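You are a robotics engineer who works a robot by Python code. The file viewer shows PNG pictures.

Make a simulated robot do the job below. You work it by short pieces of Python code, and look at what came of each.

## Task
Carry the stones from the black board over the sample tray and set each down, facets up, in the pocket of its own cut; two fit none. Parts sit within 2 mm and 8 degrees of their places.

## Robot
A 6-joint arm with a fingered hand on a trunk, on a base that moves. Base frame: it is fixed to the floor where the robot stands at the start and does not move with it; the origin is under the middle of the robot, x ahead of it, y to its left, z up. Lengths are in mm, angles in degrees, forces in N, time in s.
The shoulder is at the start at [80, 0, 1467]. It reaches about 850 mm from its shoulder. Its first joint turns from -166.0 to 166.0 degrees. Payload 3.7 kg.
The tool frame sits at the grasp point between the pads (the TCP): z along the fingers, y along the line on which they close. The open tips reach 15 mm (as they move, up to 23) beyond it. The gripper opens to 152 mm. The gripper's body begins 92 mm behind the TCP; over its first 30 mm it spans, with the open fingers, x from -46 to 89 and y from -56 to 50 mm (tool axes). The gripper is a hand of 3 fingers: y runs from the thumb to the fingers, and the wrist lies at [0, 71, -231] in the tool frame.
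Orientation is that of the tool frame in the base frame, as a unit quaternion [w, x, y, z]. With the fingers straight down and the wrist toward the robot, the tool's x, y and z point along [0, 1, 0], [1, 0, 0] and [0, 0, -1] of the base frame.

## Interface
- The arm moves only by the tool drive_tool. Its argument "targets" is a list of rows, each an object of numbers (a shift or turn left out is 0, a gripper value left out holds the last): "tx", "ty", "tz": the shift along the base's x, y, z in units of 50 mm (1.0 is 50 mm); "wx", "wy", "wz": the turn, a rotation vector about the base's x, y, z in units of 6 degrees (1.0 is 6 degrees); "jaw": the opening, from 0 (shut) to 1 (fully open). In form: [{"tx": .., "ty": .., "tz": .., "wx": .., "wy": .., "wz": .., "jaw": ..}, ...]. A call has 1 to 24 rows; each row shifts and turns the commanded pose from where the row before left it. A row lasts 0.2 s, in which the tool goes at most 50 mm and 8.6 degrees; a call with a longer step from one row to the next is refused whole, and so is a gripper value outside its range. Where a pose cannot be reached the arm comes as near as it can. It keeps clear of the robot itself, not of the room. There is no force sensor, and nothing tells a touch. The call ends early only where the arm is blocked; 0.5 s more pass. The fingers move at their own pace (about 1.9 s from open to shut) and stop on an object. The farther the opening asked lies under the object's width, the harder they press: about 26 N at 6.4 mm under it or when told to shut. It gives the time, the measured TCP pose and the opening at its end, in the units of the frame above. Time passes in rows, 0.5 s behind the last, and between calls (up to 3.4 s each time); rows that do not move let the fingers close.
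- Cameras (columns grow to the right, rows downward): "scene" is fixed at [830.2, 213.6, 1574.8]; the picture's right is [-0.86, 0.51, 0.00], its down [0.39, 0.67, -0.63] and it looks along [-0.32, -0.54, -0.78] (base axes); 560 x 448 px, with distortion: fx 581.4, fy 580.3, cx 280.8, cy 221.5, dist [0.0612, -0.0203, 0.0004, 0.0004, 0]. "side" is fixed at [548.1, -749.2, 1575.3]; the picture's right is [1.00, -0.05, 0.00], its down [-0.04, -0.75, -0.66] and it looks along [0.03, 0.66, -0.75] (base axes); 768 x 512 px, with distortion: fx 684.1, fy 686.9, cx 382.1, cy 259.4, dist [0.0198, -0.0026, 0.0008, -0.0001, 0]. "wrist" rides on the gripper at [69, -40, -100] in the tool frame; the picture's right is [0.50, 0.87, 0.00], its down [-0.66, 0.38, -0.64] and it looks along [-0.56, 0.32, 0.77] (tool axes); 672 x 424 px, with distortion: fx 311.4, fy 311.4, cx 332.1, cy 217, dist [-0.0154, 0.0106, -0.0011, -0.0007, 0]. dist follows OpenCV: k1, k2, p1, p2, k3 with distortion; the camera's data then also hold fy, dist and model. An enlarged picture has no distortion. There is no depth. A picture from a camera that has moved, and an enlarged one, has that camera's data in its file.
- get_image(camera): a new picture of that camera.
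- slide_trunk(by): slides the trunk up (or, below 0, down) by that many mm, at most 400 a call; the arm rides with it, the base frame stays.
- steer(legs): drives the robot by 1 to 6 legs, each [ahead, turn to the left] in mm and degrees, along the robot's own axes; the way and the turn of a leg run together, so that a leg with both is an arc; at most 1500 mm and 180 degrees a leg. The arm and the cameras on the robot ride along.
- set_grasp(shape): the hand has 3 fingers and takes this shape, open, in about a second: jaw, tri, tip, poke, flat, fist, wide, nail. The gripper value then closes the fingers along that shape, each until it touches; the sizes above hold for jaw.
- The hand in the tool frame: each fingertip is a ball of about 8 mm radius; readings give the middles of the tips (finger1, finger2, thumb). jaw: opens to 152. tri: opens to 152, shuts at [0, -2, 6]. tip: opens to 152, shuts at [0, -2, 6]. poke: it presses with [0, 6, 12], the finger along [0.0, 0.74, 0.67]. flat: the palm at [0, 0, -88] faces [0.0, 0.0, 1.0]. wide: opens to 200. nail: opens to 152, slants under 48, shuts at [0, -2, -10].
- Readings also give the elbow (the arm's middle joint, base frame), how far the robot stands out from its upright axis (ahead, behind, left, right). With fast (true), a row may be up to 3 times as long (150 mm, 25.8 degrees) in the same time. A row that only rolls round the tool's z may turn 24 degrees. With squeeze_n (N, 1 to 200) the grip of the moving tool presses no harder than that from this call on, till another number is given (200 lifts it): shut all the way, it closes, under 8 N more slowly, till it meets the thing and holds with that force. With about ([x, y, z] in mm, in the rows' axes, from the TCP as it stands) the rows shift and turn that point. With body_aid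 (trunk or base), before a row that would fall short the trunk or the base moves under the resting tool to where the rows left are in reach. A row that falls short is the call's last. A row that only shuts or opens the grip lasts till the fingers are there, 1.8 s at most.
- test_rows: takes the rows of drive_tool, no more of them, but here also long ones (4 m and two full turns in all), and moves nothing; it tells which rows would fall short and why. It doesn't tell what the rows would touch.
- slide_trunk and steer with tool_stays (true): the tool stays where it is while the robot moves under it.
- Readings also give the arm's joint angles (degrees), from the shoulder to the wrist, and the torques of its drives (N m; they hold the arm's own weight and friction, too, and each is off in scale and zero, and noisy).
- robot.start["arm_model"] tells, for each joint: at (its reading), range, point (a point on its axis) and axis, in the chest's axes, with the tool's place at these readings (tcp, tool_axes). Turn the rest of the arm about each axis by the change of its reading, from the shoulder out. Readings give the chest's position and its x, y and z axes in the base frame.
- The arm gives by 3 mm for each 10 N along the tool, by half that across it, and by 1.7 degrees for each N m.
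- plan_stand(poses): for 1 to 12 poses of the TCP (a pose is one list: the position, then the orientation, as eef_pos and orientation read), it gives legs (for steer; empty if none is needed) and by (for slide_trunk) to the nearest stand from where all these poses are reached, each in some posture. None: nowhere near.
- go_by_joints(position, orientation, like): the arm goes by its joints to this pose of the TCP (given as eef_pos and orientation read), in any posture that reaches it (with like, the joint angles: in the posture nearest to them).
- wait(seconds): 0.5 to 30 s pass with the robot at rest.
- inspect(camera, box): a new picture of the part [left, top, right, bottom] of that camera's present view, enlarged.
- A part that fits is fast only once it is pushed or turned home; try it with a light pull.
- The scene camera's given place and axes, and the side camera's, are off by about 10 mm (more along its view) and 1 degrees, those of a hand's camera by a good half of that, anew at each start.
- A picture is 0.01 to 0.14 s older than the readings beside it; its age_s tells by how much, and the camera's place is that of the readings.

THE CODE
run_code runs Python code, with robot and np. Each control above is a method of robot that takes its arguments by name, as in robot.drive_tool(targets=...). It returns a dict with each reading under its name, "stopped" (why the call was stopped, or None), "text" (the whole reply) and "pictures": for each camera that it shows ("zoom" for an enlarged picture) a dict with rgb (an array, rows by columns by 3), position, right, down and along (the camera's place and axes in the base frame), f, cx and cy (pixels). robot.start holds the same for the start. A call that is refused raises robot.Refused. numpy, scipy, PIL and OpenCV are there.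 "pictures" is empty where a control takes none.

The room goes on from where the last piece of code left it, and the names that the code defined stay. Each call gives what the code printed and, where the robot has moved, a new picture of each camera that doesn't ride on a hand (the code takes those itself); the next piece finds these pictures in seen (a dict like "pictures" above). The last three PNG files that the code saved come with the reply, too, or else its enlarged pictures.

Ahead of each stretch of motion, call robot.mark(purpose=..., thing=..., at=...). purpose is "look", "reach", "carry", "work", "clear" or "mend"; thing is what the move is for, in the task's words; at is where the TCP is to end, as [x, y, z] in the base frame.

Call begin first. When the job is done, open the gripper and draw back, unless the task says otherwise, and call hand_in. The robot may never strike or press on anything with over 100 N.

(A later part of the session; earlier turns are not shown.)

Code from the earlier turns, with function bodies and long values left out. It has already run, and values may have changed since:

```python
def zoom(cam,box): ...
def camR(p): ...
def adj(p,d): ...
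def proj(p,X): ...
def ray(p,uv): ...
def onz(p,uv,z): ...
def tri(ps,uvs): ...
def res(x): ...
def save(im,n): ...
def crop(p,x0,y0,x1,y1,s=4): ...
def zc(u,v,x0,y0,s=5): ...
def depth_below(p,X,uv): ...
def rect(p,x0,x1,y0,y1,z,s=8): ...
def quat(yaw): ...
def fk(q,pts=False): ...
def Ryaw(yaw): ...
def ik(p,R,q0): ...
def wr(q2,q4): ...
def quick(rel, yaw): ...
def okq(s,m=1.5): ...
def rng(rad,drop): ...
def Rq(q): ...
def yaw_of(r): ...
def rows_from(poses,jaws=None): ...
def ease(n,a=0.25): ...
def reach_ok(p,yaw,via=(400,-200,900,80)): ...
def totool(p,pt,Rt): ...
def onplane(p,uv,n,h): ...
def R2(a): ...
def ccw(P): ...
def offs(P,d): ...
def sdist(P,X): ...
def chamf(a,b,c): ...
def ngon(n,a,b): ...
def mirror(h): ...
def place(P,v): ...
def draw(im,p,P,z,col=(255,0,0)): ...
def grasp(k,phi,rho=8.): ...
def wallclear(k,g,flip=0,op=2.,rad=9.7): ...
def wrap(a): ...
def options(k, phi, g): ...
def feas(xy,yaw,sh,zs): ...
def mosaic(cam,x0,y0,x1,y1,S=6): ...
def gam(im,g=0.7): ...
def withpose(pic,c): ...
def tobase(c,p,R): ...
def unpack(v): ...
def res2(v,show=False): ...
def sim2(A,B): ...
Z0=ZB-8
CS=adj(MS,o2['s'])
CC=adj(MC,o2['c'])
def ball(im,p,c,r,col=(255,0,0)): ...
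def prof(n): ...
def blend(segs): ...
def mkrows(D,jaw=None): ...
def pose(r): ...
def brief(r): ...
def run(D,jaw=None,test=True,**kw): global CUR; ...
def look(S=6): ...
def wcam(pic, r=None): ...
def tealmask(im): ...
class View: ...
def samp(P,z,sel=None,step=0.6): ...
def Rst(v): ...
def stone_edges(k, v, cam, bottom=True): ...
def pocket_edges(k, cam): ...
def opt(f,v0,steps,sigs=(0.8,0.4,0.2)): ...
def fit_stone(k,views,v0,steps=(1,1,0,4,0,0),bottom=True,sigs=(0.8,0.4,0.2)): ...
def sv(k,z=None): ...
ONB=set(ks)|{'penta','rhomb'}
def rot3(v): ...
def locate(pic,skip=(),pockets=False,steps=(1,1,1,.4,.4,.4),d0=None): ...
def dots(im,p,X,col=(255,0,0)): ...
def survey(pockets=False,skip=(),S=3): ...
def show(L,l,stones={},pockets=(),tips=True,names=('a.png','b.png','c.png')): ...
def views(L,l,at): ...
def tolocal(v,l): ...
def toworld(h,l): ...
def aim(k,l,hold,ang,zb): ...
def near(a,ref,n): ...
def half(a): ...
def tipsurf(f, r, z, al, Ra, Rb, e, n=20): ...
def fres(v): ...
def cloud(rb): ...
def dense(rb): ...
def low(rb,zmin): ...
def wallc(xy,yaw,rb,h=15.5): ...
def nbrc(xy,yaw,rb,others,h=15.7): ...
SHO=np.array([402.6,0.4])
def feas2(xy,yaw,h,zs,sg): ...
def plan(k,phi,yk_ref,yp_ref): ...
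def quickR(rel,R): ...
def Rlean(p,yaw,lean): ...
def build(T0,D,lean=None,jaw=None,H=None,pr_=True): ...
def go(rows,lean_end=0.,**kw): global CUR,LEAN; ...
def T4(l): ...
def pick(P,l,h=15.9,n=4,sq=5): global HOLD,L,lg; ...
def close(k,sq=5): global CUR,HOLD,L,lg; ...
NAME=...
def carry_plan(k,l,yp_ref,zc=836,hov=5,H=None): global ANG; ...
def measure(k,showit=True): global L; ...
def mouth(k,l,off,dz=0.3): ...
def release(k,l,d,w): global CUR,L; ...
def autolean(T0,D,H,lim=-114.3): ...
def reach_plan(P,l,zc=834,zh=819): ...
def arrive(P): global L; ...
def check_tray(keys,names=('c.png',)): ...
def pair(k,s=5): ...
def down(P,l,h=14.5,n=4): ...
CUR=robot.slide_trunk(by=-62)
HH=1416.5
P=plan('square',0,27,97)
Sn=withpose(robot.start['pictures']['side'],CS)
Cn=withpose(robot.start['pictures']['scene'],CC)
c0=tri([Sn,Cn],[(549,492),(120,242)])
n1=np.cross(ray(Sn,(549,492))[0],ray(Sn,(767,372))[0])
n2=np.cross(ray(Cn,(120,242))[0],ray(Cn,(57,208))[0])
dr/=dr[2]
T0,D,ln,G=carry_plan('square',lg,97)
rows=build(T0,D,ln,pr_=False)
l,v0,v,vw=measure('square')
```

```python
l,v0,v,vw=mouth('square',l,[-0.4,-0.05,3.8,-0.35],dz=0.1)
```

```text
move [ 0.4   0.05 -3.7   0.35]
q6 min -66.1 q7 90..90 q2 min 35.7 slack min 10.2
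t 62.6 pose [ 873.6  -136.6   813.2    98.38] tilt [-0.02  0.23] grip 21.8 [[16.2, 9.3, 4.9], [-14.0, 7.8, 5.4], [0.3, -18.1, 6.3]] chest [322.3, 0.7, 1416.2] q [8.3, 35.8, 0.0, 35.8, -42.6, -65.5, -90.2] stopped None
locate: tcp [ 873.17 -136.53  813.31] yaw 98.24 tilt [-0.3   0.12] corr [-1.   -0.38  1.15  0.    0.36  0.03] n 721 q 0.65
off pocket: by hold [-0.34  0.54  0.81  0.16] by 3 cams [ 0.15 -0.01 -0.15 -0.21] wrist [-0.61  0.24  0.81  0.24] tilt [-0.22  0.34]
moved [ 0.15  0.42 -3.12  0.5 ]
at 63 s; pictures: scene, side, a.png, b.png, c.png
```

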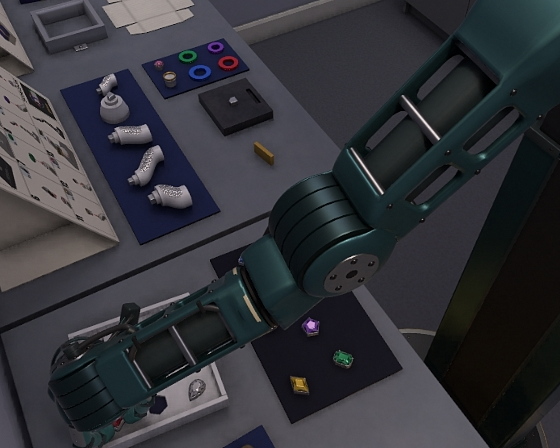

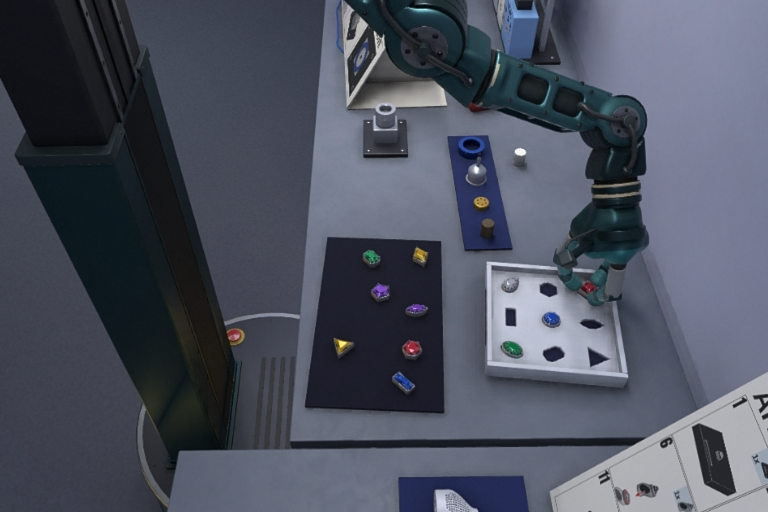

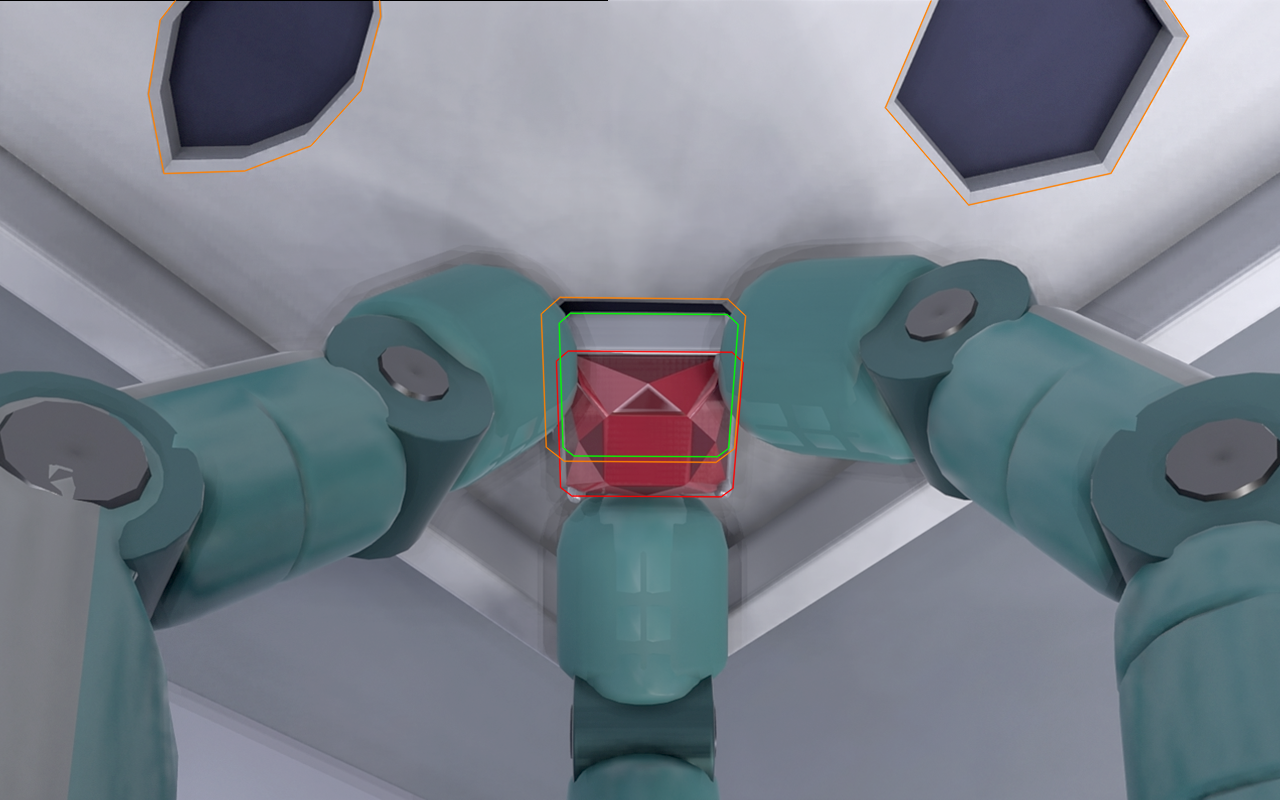

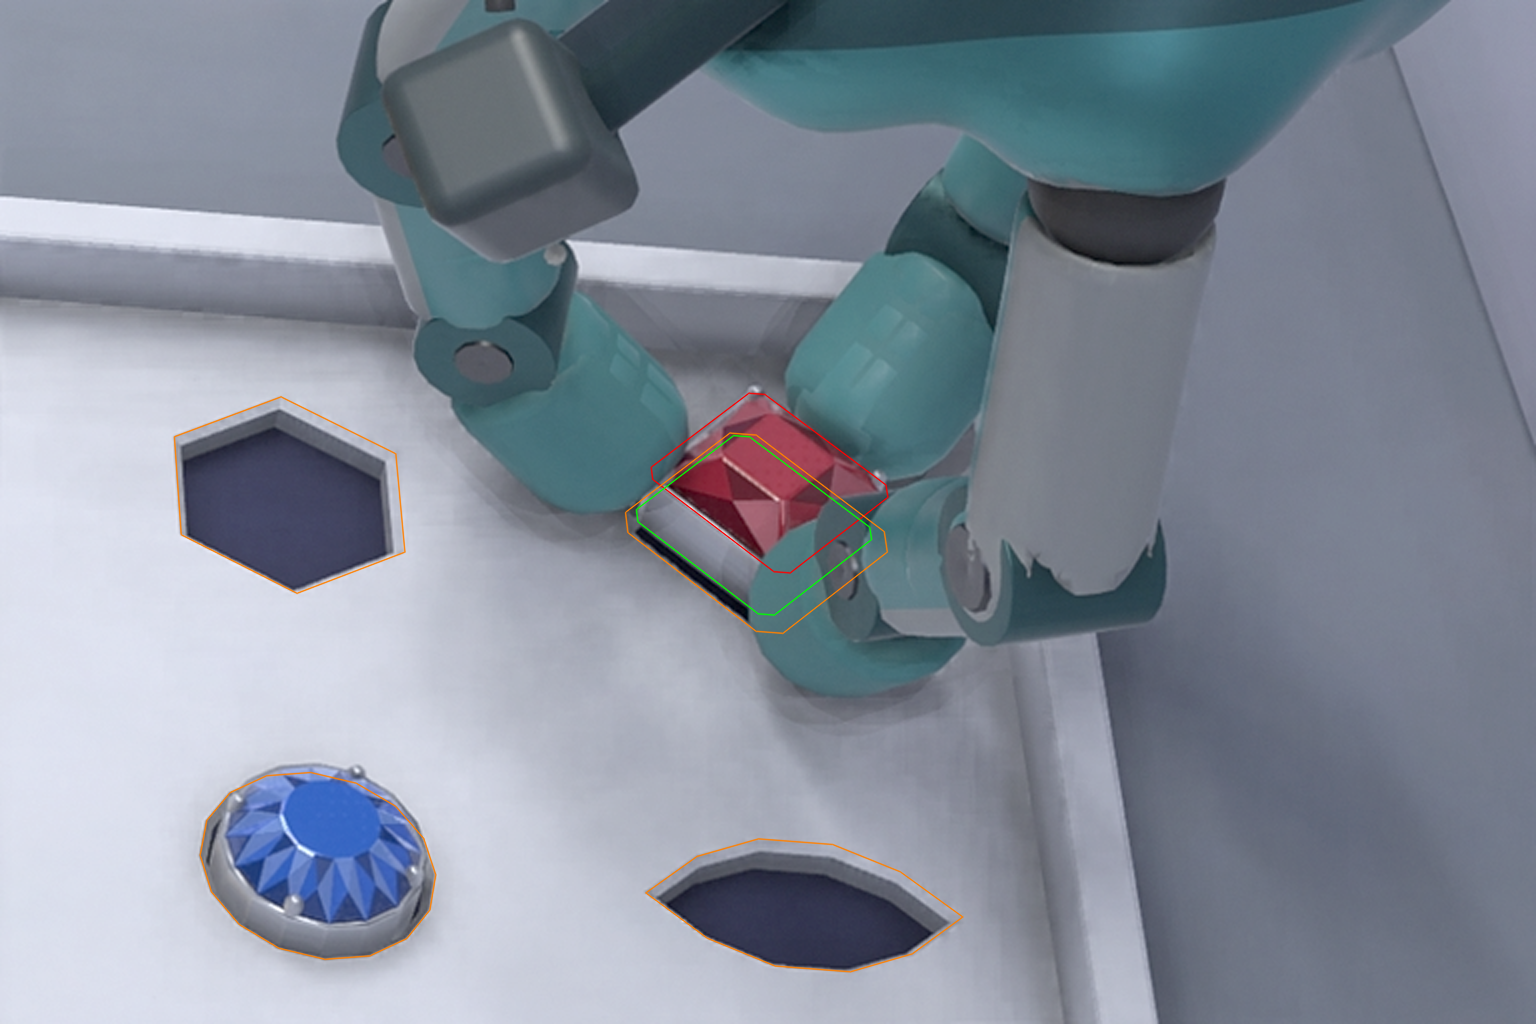

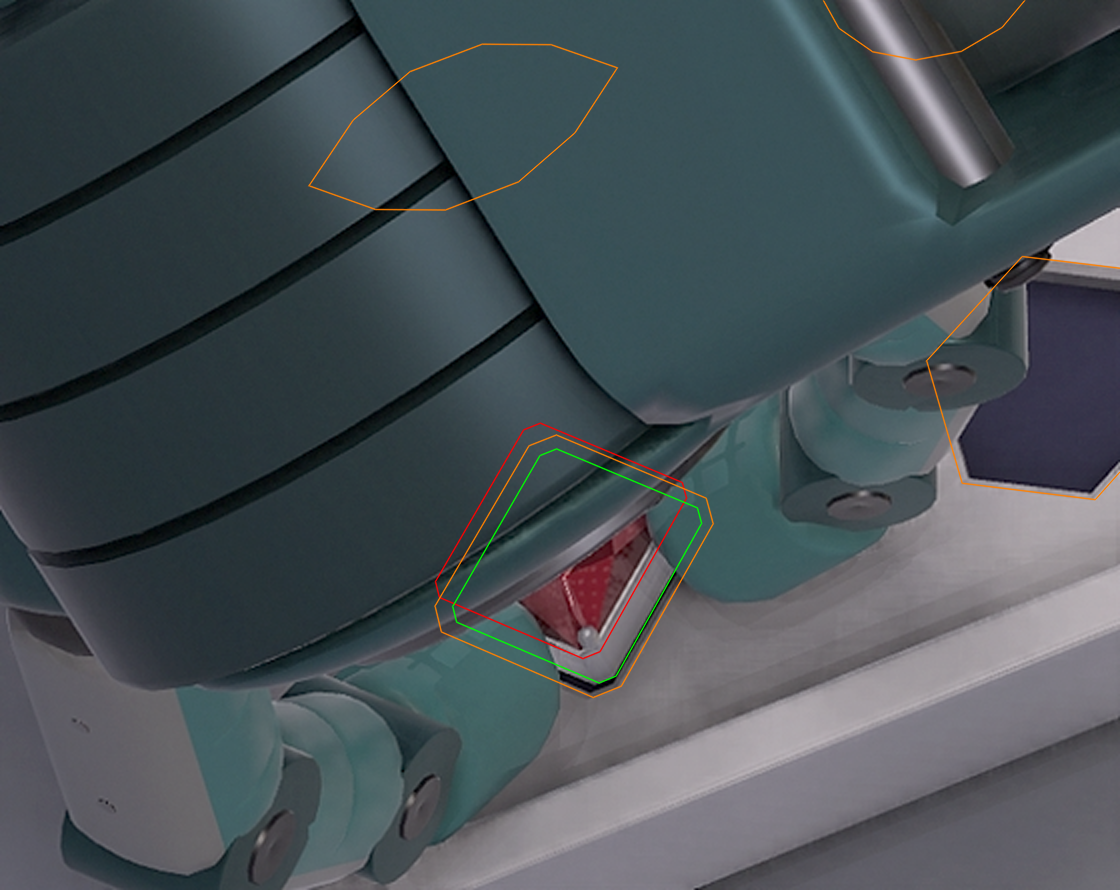

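```python
l=release('square',l,[0.2,-0.2,-1.1,0],24.5)
```

```text
t 63.7 pose [ 874.1  -136.7   812.7    98.38] tilt [-0.01  0.11] grip 21.2 [[16.9, 10.0, 6.2], [-14.0, 9.5, 5.4], [0.4, -19.6, 6.1]] chest [322.5, 0.7, 1416.2] q [8.4, 36.0, 0.0, 35.1, -42.8, -65.1, -89.9] stopped None
locate: tcp [ 873.59 -136.93  812.36] yaw 98.26 tilt [-0.24  0.12] corr [-1.23  0.94  0.46  0.01  0.25 -0.04] n 734 q 0.65
stone off seat [ 0.27  0.63 -1.06  3.06  0.49  3.81] 147.0487370847294 hand moved [ 0.42 -0.4  -0.95  0.02]
at 64 s; pictures: scene, side, a.png, b.png, c.png
```

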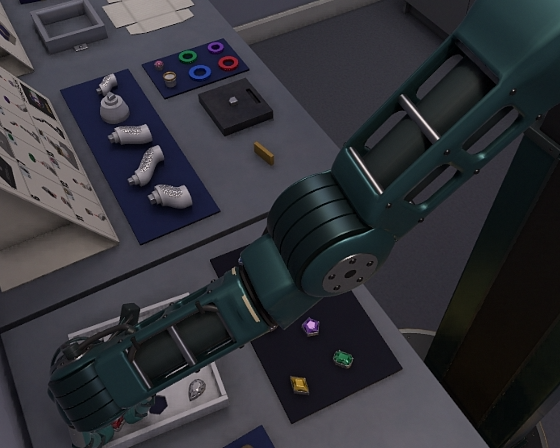

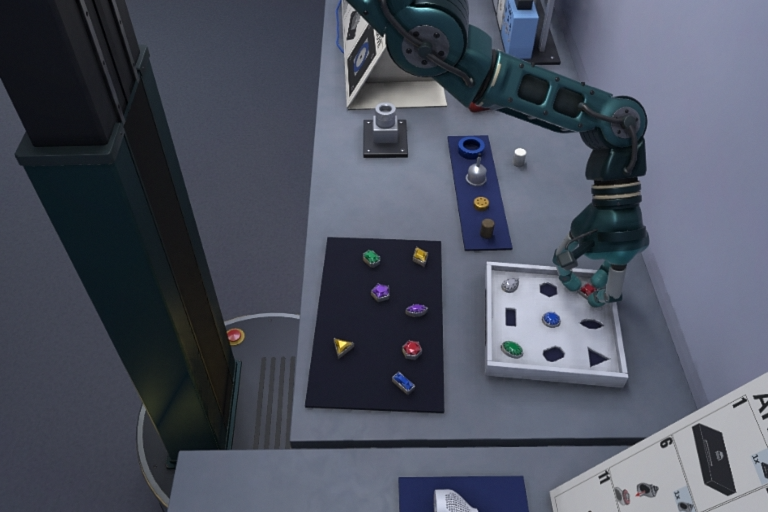

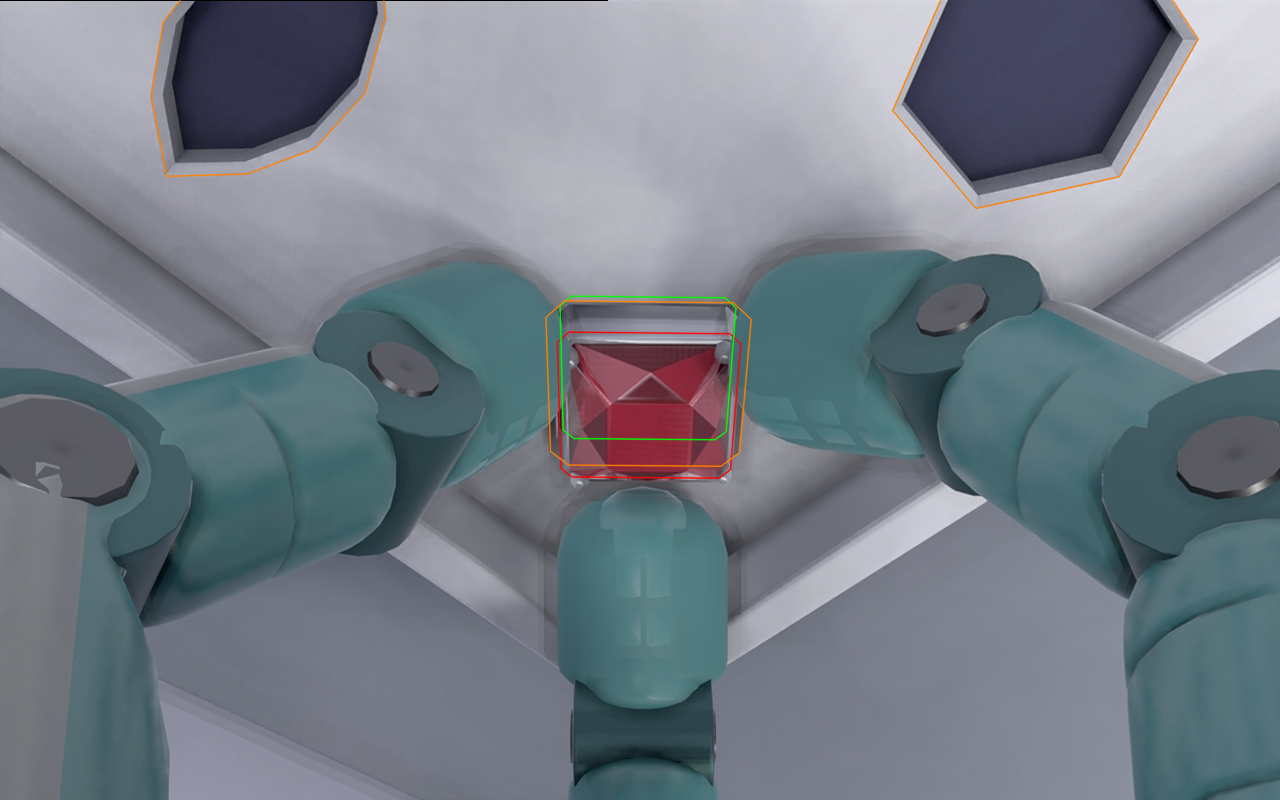

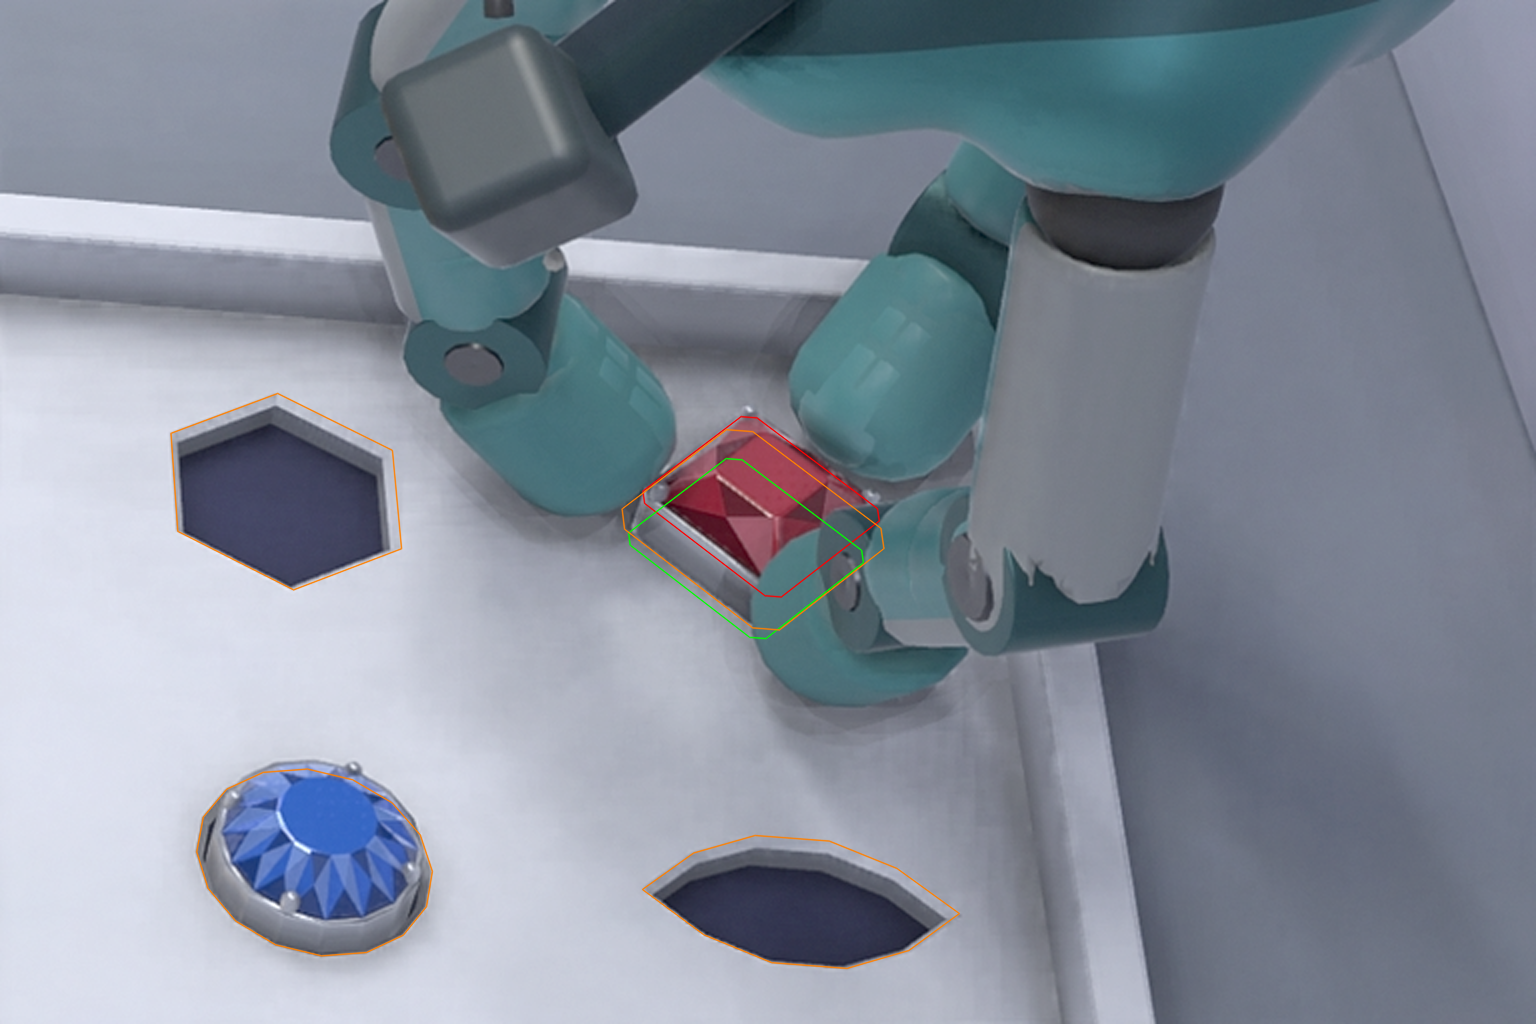

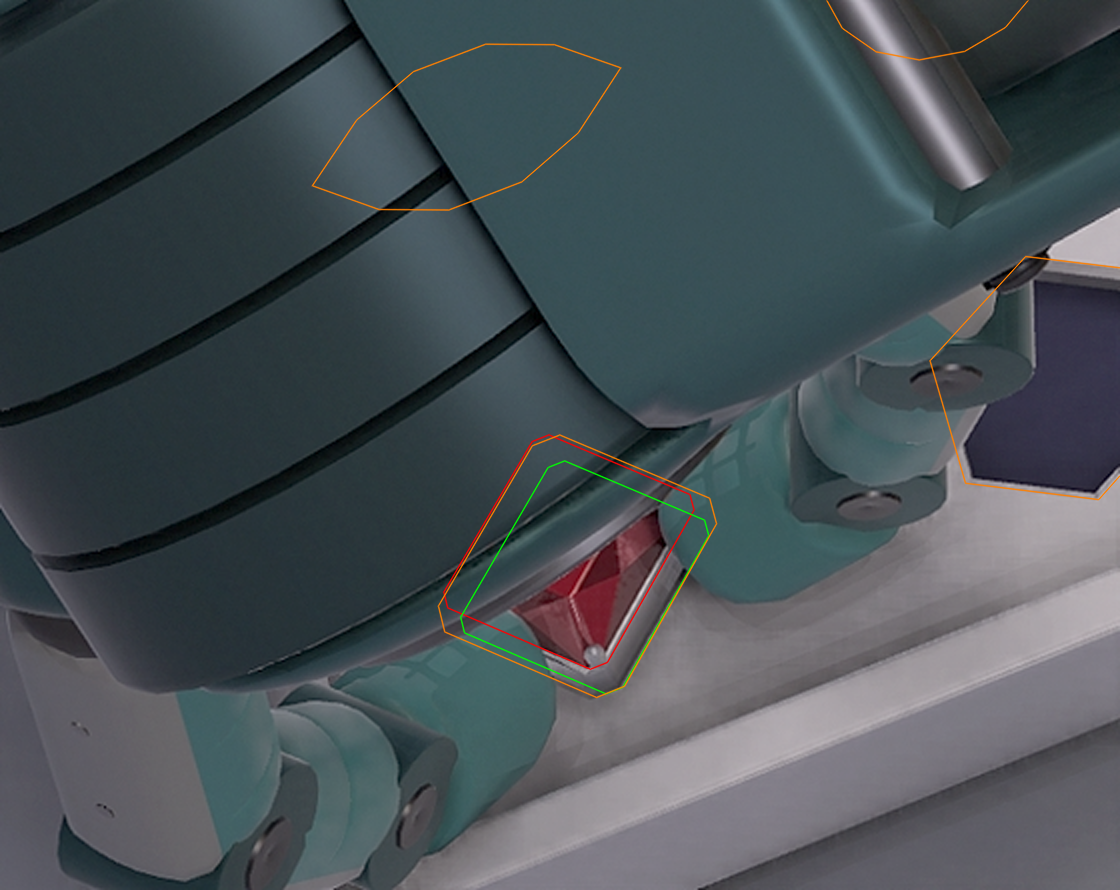

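```python
for phi,a,b in ((55,62,137),(50,57,132),(45,52,127)):
    P=plan('emer',phi,a,b); T0,D,ln,G=reach_plan(P,l); rows=build(T0,D,ln,{4:2*(P['g']['r']+2.6-8)},pr_=False); print(robot.test_rows(targets=rows)['text'][:100])
```

```text
emer phi 55 yaw 62.2 -> 137.2 [561.27 -53.64] [ 800.58 -239.45] r 20.3 fr 3 ang [ 27.   5. -25.] wall held [ 6.45 37.58  4.37] open [ 5.18 40.57  2.65] nbr [(np.float64(27.4), 'penta'), (np.float64(26.8), 'penta')]
rows 14 lean max 0.0 end 0.0 z near rim [816. 823. 831. 834. 834. 834. 834. 834.]
q6 min -109.7 q7 66..96 q2 min -17.7 slack min 12.0
every row is in reach
fingertips at the last pose, as now bent (base frame): [[551.0, -36.0, 814.0],
emer phi 50 yaw 57.2 -> 132.2 [561.76 -53.06] [ 800.15 -238.83] r 20.3 fr 5 ang [ 22.   9. -20.] wall held [ 9.21 37.9   3.27] open [ 8.19 40.85  1.34] nbr [(99, None), (99, None)]
rows 14 lean max 0.0 end 0.0 z near rim [816. 823. 831. 834. 834. 834. 834. 834.]
q6 min -112.3 q7 63..95 q2 min -16.7 slack min 12.0
every row is in reach
fingertips at the last pose, as now bent (base frame): [[553.0, -35.0, 814.0],
emer phi 45 yaw 52.2 -> 127.2 [562.24 -52.74] [ 799.96 -238.28] r 20.4 fr 0 ang [ 17.  -3. -15.] wall held [11.87 38.12  2.25] open [11.09 41.02  0.13] nbr [(99, None), (99, None)]
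rows 14 lean max 0.7 end 0.7 z near rim [816. 823. 831. 834. 834. 834. 834. 834.]
q6 min -114.3 q7 59..95 q2 min -16.3 slack min 12.0
every row is in reach
fingertips at the last pose, as now bent (base frame): [[555.0, -34.0, 814.0],
at 64 s; pictures: scene, side
```

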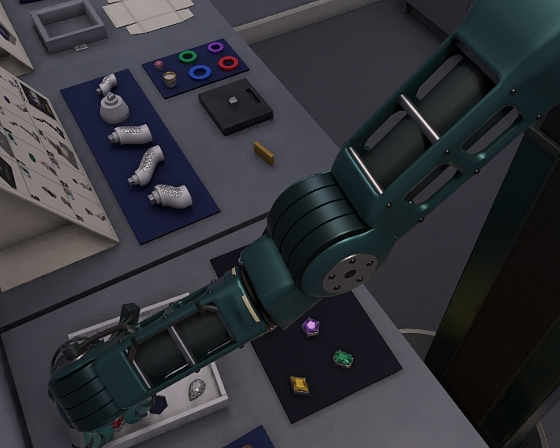

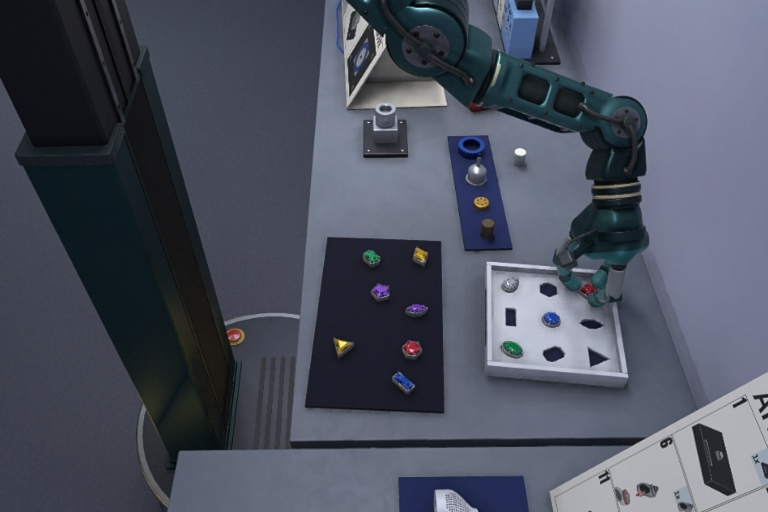

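```python
for phi,a,b in ((55,62,137),(50,57,132)):
    P=plan('emer',phi,a,b); T0,D,ln,G=reach_plan(P,l)
    D2=np.vstack([D,blend([(0,4,[0,0,Z0+14.5-819,0])])]); ln2=np.r_[ln,0,0,0,0]
    rows=build(T0,D2,ln2,pr_=False); print(robot.test_rows(targets=rows)['text'][:100])
    print(quickR(np.r_[P['a'],Z0+14.5]-np.r_[SHO,HH],Rlean(np.r_[P['a'],800],P['yk'],0)))
print(CUR['text'])
```

```text
emer phi 55 yaw 62.2 -> 137.2 [561.27 -53.64] [ 800.58 -239.45] r 20.3 fr 3 ang [ 27.   5. -25.] wall held [ 6.45 37.58  4.37] open [ 5.18 40.57  2.65] nbr [(np.float64(27.4), 'penta'), (np.float64(26.8), 'penta')]
rows 14 lean max 0.0 end 0.0 z near rim [816. 823. 831. 834. 834. 834. 834. 834.]
q6 min -109.7 q7 64..96 q2 min -17.7 slack min 12.0
every row is in reach
fingertips at the last pose, as now bent (base frame): [[551.0, -36.0, 797.0],
{'q2': np.float64(-17.242523356186588), 'q4': np.float64(104.3705715657079), 'q6': np.float64(-106.65124457989933), 'q7': np.float64(64.0822125811234), 'slack': np.float64(177.5357458458331)}
emer phi 50 yaw 57.2 -> 132.2 [561.76 -53.06] [ 800.15 -238.83] r 20.3 fr 5 ang [ 22.   9. -20.] wall held [ 9.21 37.9   3.27] open [ 8.19 40.85  1.34] nbr [(99, None), (99, None)]
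rows 14 lean max 0.0 end 0.0 z near rim [816. 823. 831. 834. 834. 834. 834. 834.]
q6 min -112.3 q7 61..95 q2 min -16.7 slack min 12.0
every row is in reach
fingertips at the last pose, as now bent (base frame): [[553.0, -35.0, 797.0],
{'q2': np.float64(-16.304762106509223), 'q4': np.float64(103.66760173398262), 'q6': np.float64(-109.23070283977621), 'q7': np.float64(60.606607928669156), 'slack': np.float64(174.95656602144936)}
t: 63.7
eef_pos: [874.1, -136.7, 812.7]
orientation: [0.0, -0.073, 0.997, 0.001]
grip_width: 21.2
shape: jaw
fingertips: [[16.9, 10.0, 6.2], [-14.0, 9.5, 5.4], [0.4, -19.6, 6.1]]
joint angles: [8.4, 36.0, 0.0, 35.1, -42.8, -65.1, -89.9]
joint torques: [-1.3, 20.1, 0.79, 4.21, -0.41, -0.02, -0.12]
elbow: [628.9, -31.6, 1161.3]
joints allow a turn about the tool's z of: [10.0, -60.0]
trunk travel left (down, up): [-777.0, 63.0]
robot x, y, heading: [326.3, 0.5, 0.2]
stands out: [605.0, 268.0, 304.0, 304.0]
chest position: [322.5, 0.7, 1416.2]
chest axes: [[1.0, 0.0013, 0.0], [-0.0013, 1.0, 0.0], [0.0, 0.0, 1.0]]
at 64 s; pictures: scene, side
```

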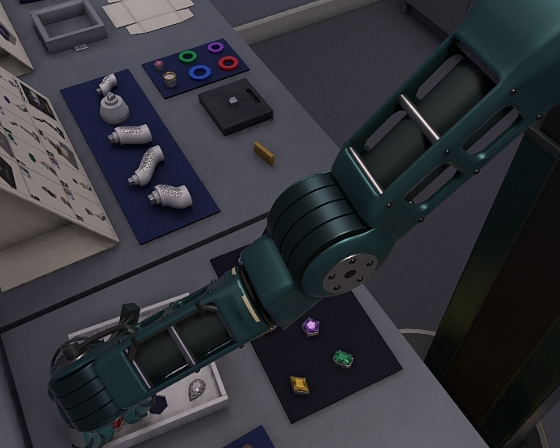

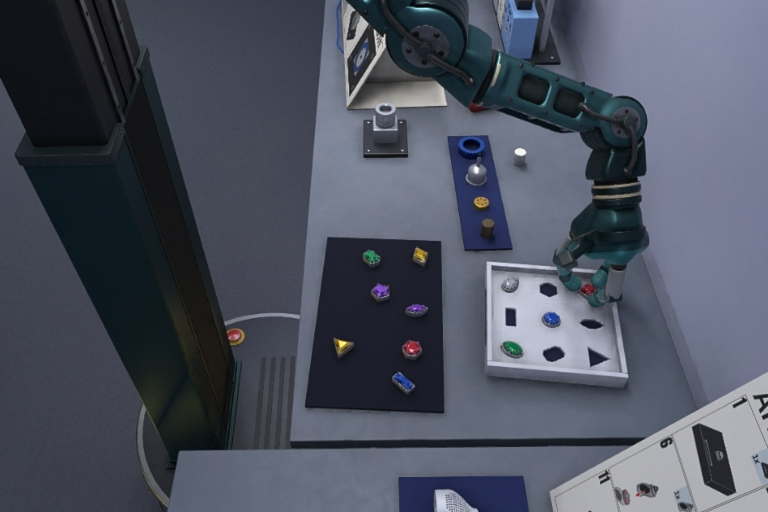

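```python
k='emer';P=plan(k,50,57,132); T0,D,ln,G=reach_plan(P,l); rows=build(T0,D,ln,{4:2*(P['g']['r']+2.6-8)},pr_=False)
print((T0+np.cumsum(D,0))[:5].round(1))
robot.mark(purpose='reach',thing=NAME[k],at=[float(G[0]),float(G[1]),802.]); go(rows,ln[-1]); l=arrive(P); check_tray(['round','oval','square'])
```

```text
emer phi 50 yaw 57.2 -> 132.2 [561.76 -53.06] [ 800.15 -238.83] r 20.3 fr 5 ang [ 22.   9. -20.] wall held [ 9.21 37.9   3.27] open [ 8.19 40.85  1.34] nbr [(99, None), (99, None)]
rows 14 lean max 0.0 end 0.0 z near rim [816. 823. 831. 834. 834. 834. 834. 834.]
q6 min -112.3 q7 63..95 q2 min -16.7 slack min 12.0
[[ 873.6 -136.9  815.5   98.3]
 [ 873.6 -136.9  823.2   98.3]
 [ 863.6 -134.2  830.8   96.9]
 [ 839.7 -127.8  834.    93.8]
 [ 809.2 -119.6  834.    89.8]]
t 67.2 pose [562.8  -52.   819.8   57.12] tilt [ 0.3  -0.21] grip 26.8 [[19.7, 11.5, 7.1], [-19.9, 11.2, 6.8], [-0.9, -22.3, 6.4]] chest [322.2, 0.8, 1416.2] q [-2.3, -16.9, 0.0, 108.3, -34.9, -112.5, -62.3] stopped None
locate: tcp [562.47 -52.14 820.41] yaw 57.18 tilt [ 0.41 -0.23] corr [-0.56  0.36  1.29 -0.02  0.03 -0.03] n 466 q 0.46
stone moved [ 0.03  0.06 -0.12] 293.1660858422537 hand off [0.72 0.92 1.41 0.03]
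round off seat [-0.12 -0.49  0.16 -1.13  0.25 -0.12] 176
oval off seat [ 0.61  0.4  -0.23 -1.26  2.12 -0.64] 183
square off seat [-0.06 -0.02  0.7  -0.01 -0.71 -0.46] 167
at 67 s; pictures: scene, side, a.png, b.png, c.png
```

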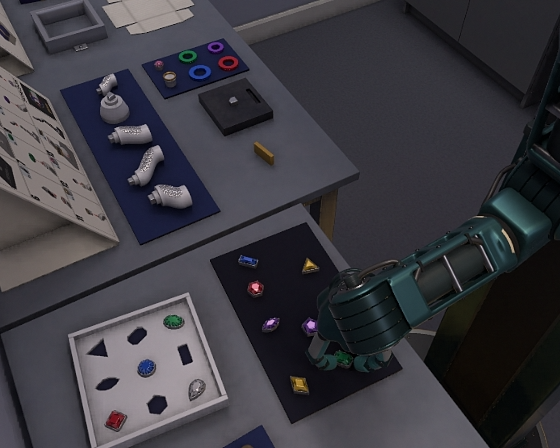

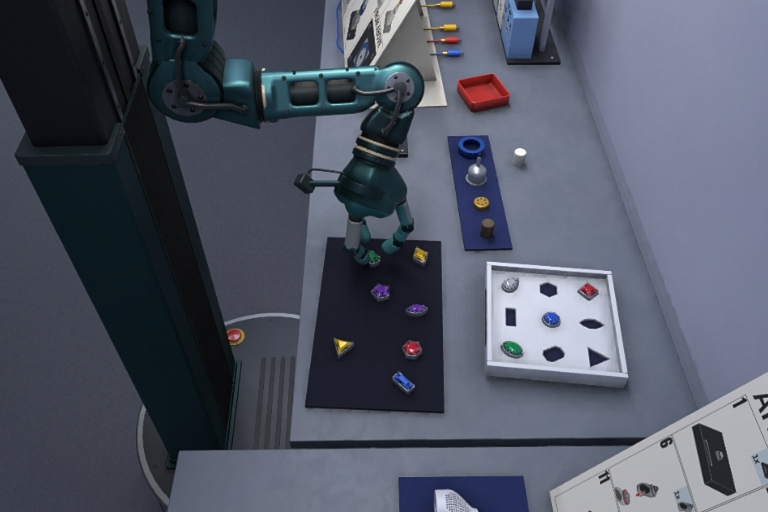

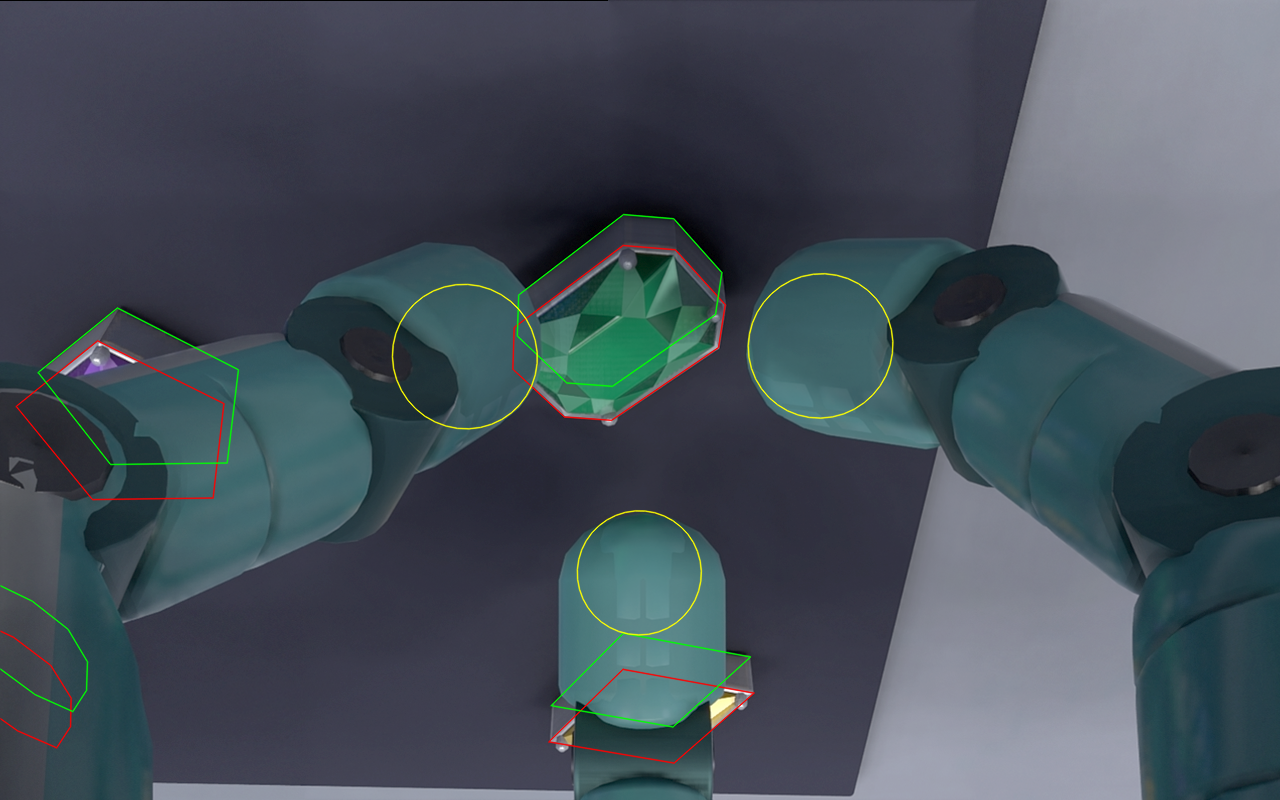

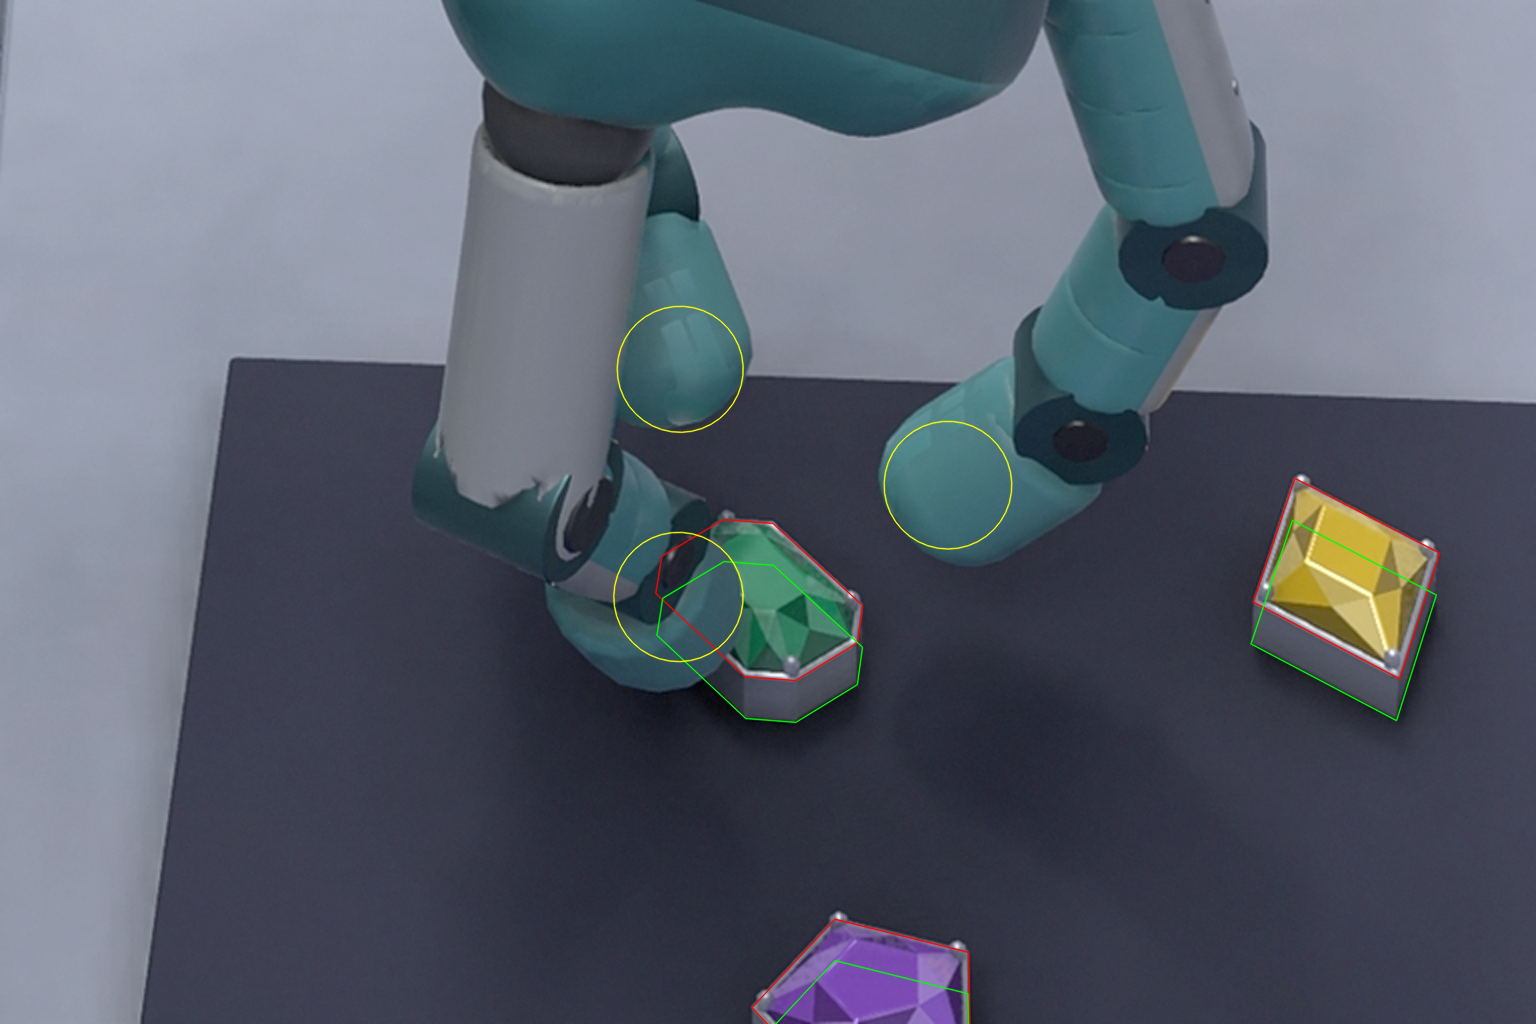

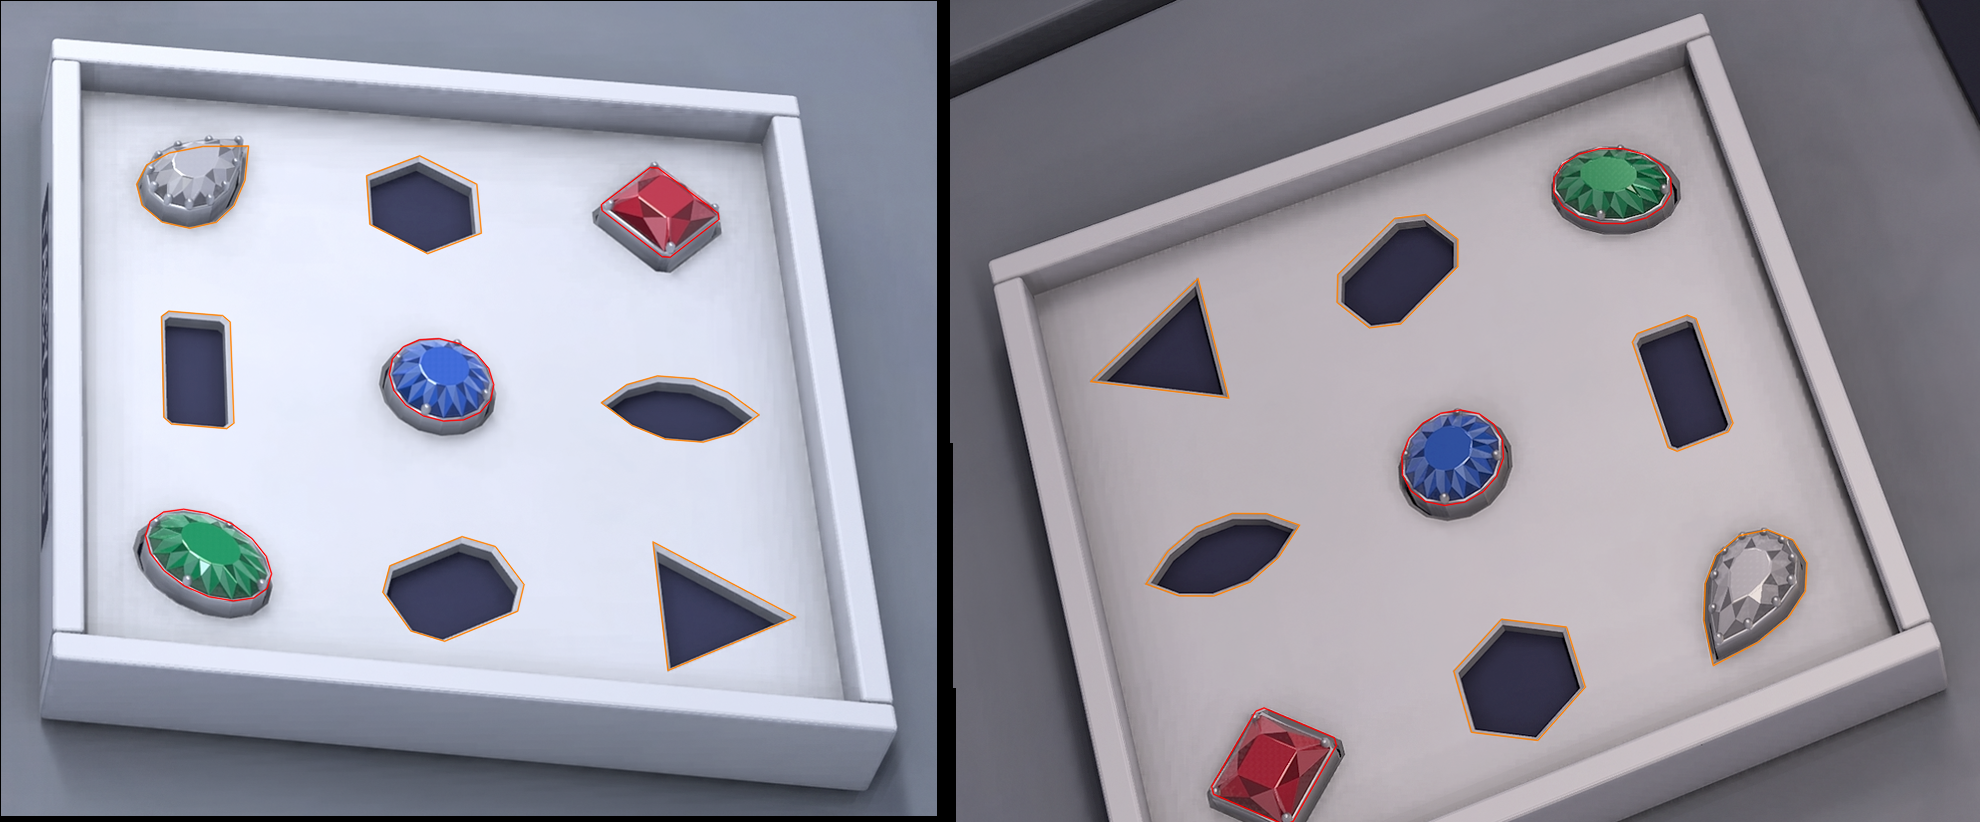

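```python
l=survey()
l=down(P,l)
if 13.3<l['p'][2]-Z0<15.4: v=close(k)
```

```text
locate: tcp [562.5  -52.26 820.28] yaw 57.20 tilt [ 0.47 -0.21] corr [-0.53  0.24  1.15 -0.01 -0.04 -0.01] n 608 q 0.53
down [ -0.74  -0.8  -18.63  -0.05]
q6 min -112.1 q7 61..63 q2 min -16.6 slack min 175.0
t 68.3 pose [561.9  -52.7  800.8   57.12] tilt [ 0.3  -0.21] grip 27.2 [[19.7, 11.5, 7.1], [-19.9, 11.2, 6.8], [-0.9, -22.3, 6.4]] chest [322.2, 0.8, 1416.3] q [-1.6, -16.6, 0.0, 103.8, -34.2, -108.8, -60.4] stopped None
locate: tcp [561.96 -54.49 800.95] yaw 57.18 tilt [ 0.4  -0.16] corr [-0.39 -0.11  0.4  -0.04 -0.01 -0.  ] n 701 q 0.48
h 13.81 off [ 0.2  -1.43 -0.69  0.03]
t 69.0 pose [561.6  -52.8  801.    57.12] tilt [ 0.3  -0.21] grip 18.8 [[16.4, 9.1, 5.2], [-17.2, 10.1, 7.2], [-0.2, -19.1, 7.0]] chest [322.0, 0.9, 1416.2] q [-1.6, -16.6, 0.0, 103.8, -34.3, -108.8, -60.4] stopped None
locate: tcp [561.37 -54.49 801.66] yaw 57.26 tilt [ 0.26 -0.14] corr [-0.71 -0.04  0.95  0.02  0.1   0.07] n 548 q 0.34
h 14.51 stone [561.26 -55.97 787.15 -55.85   0.     0.  ] moved [-0.19 -0.71 -3.  ] 230.02327175702231
hold [-0.63 -1.31 14.51]
at 69 s; pictures: scene, side, a.png, b.png, c.png
```

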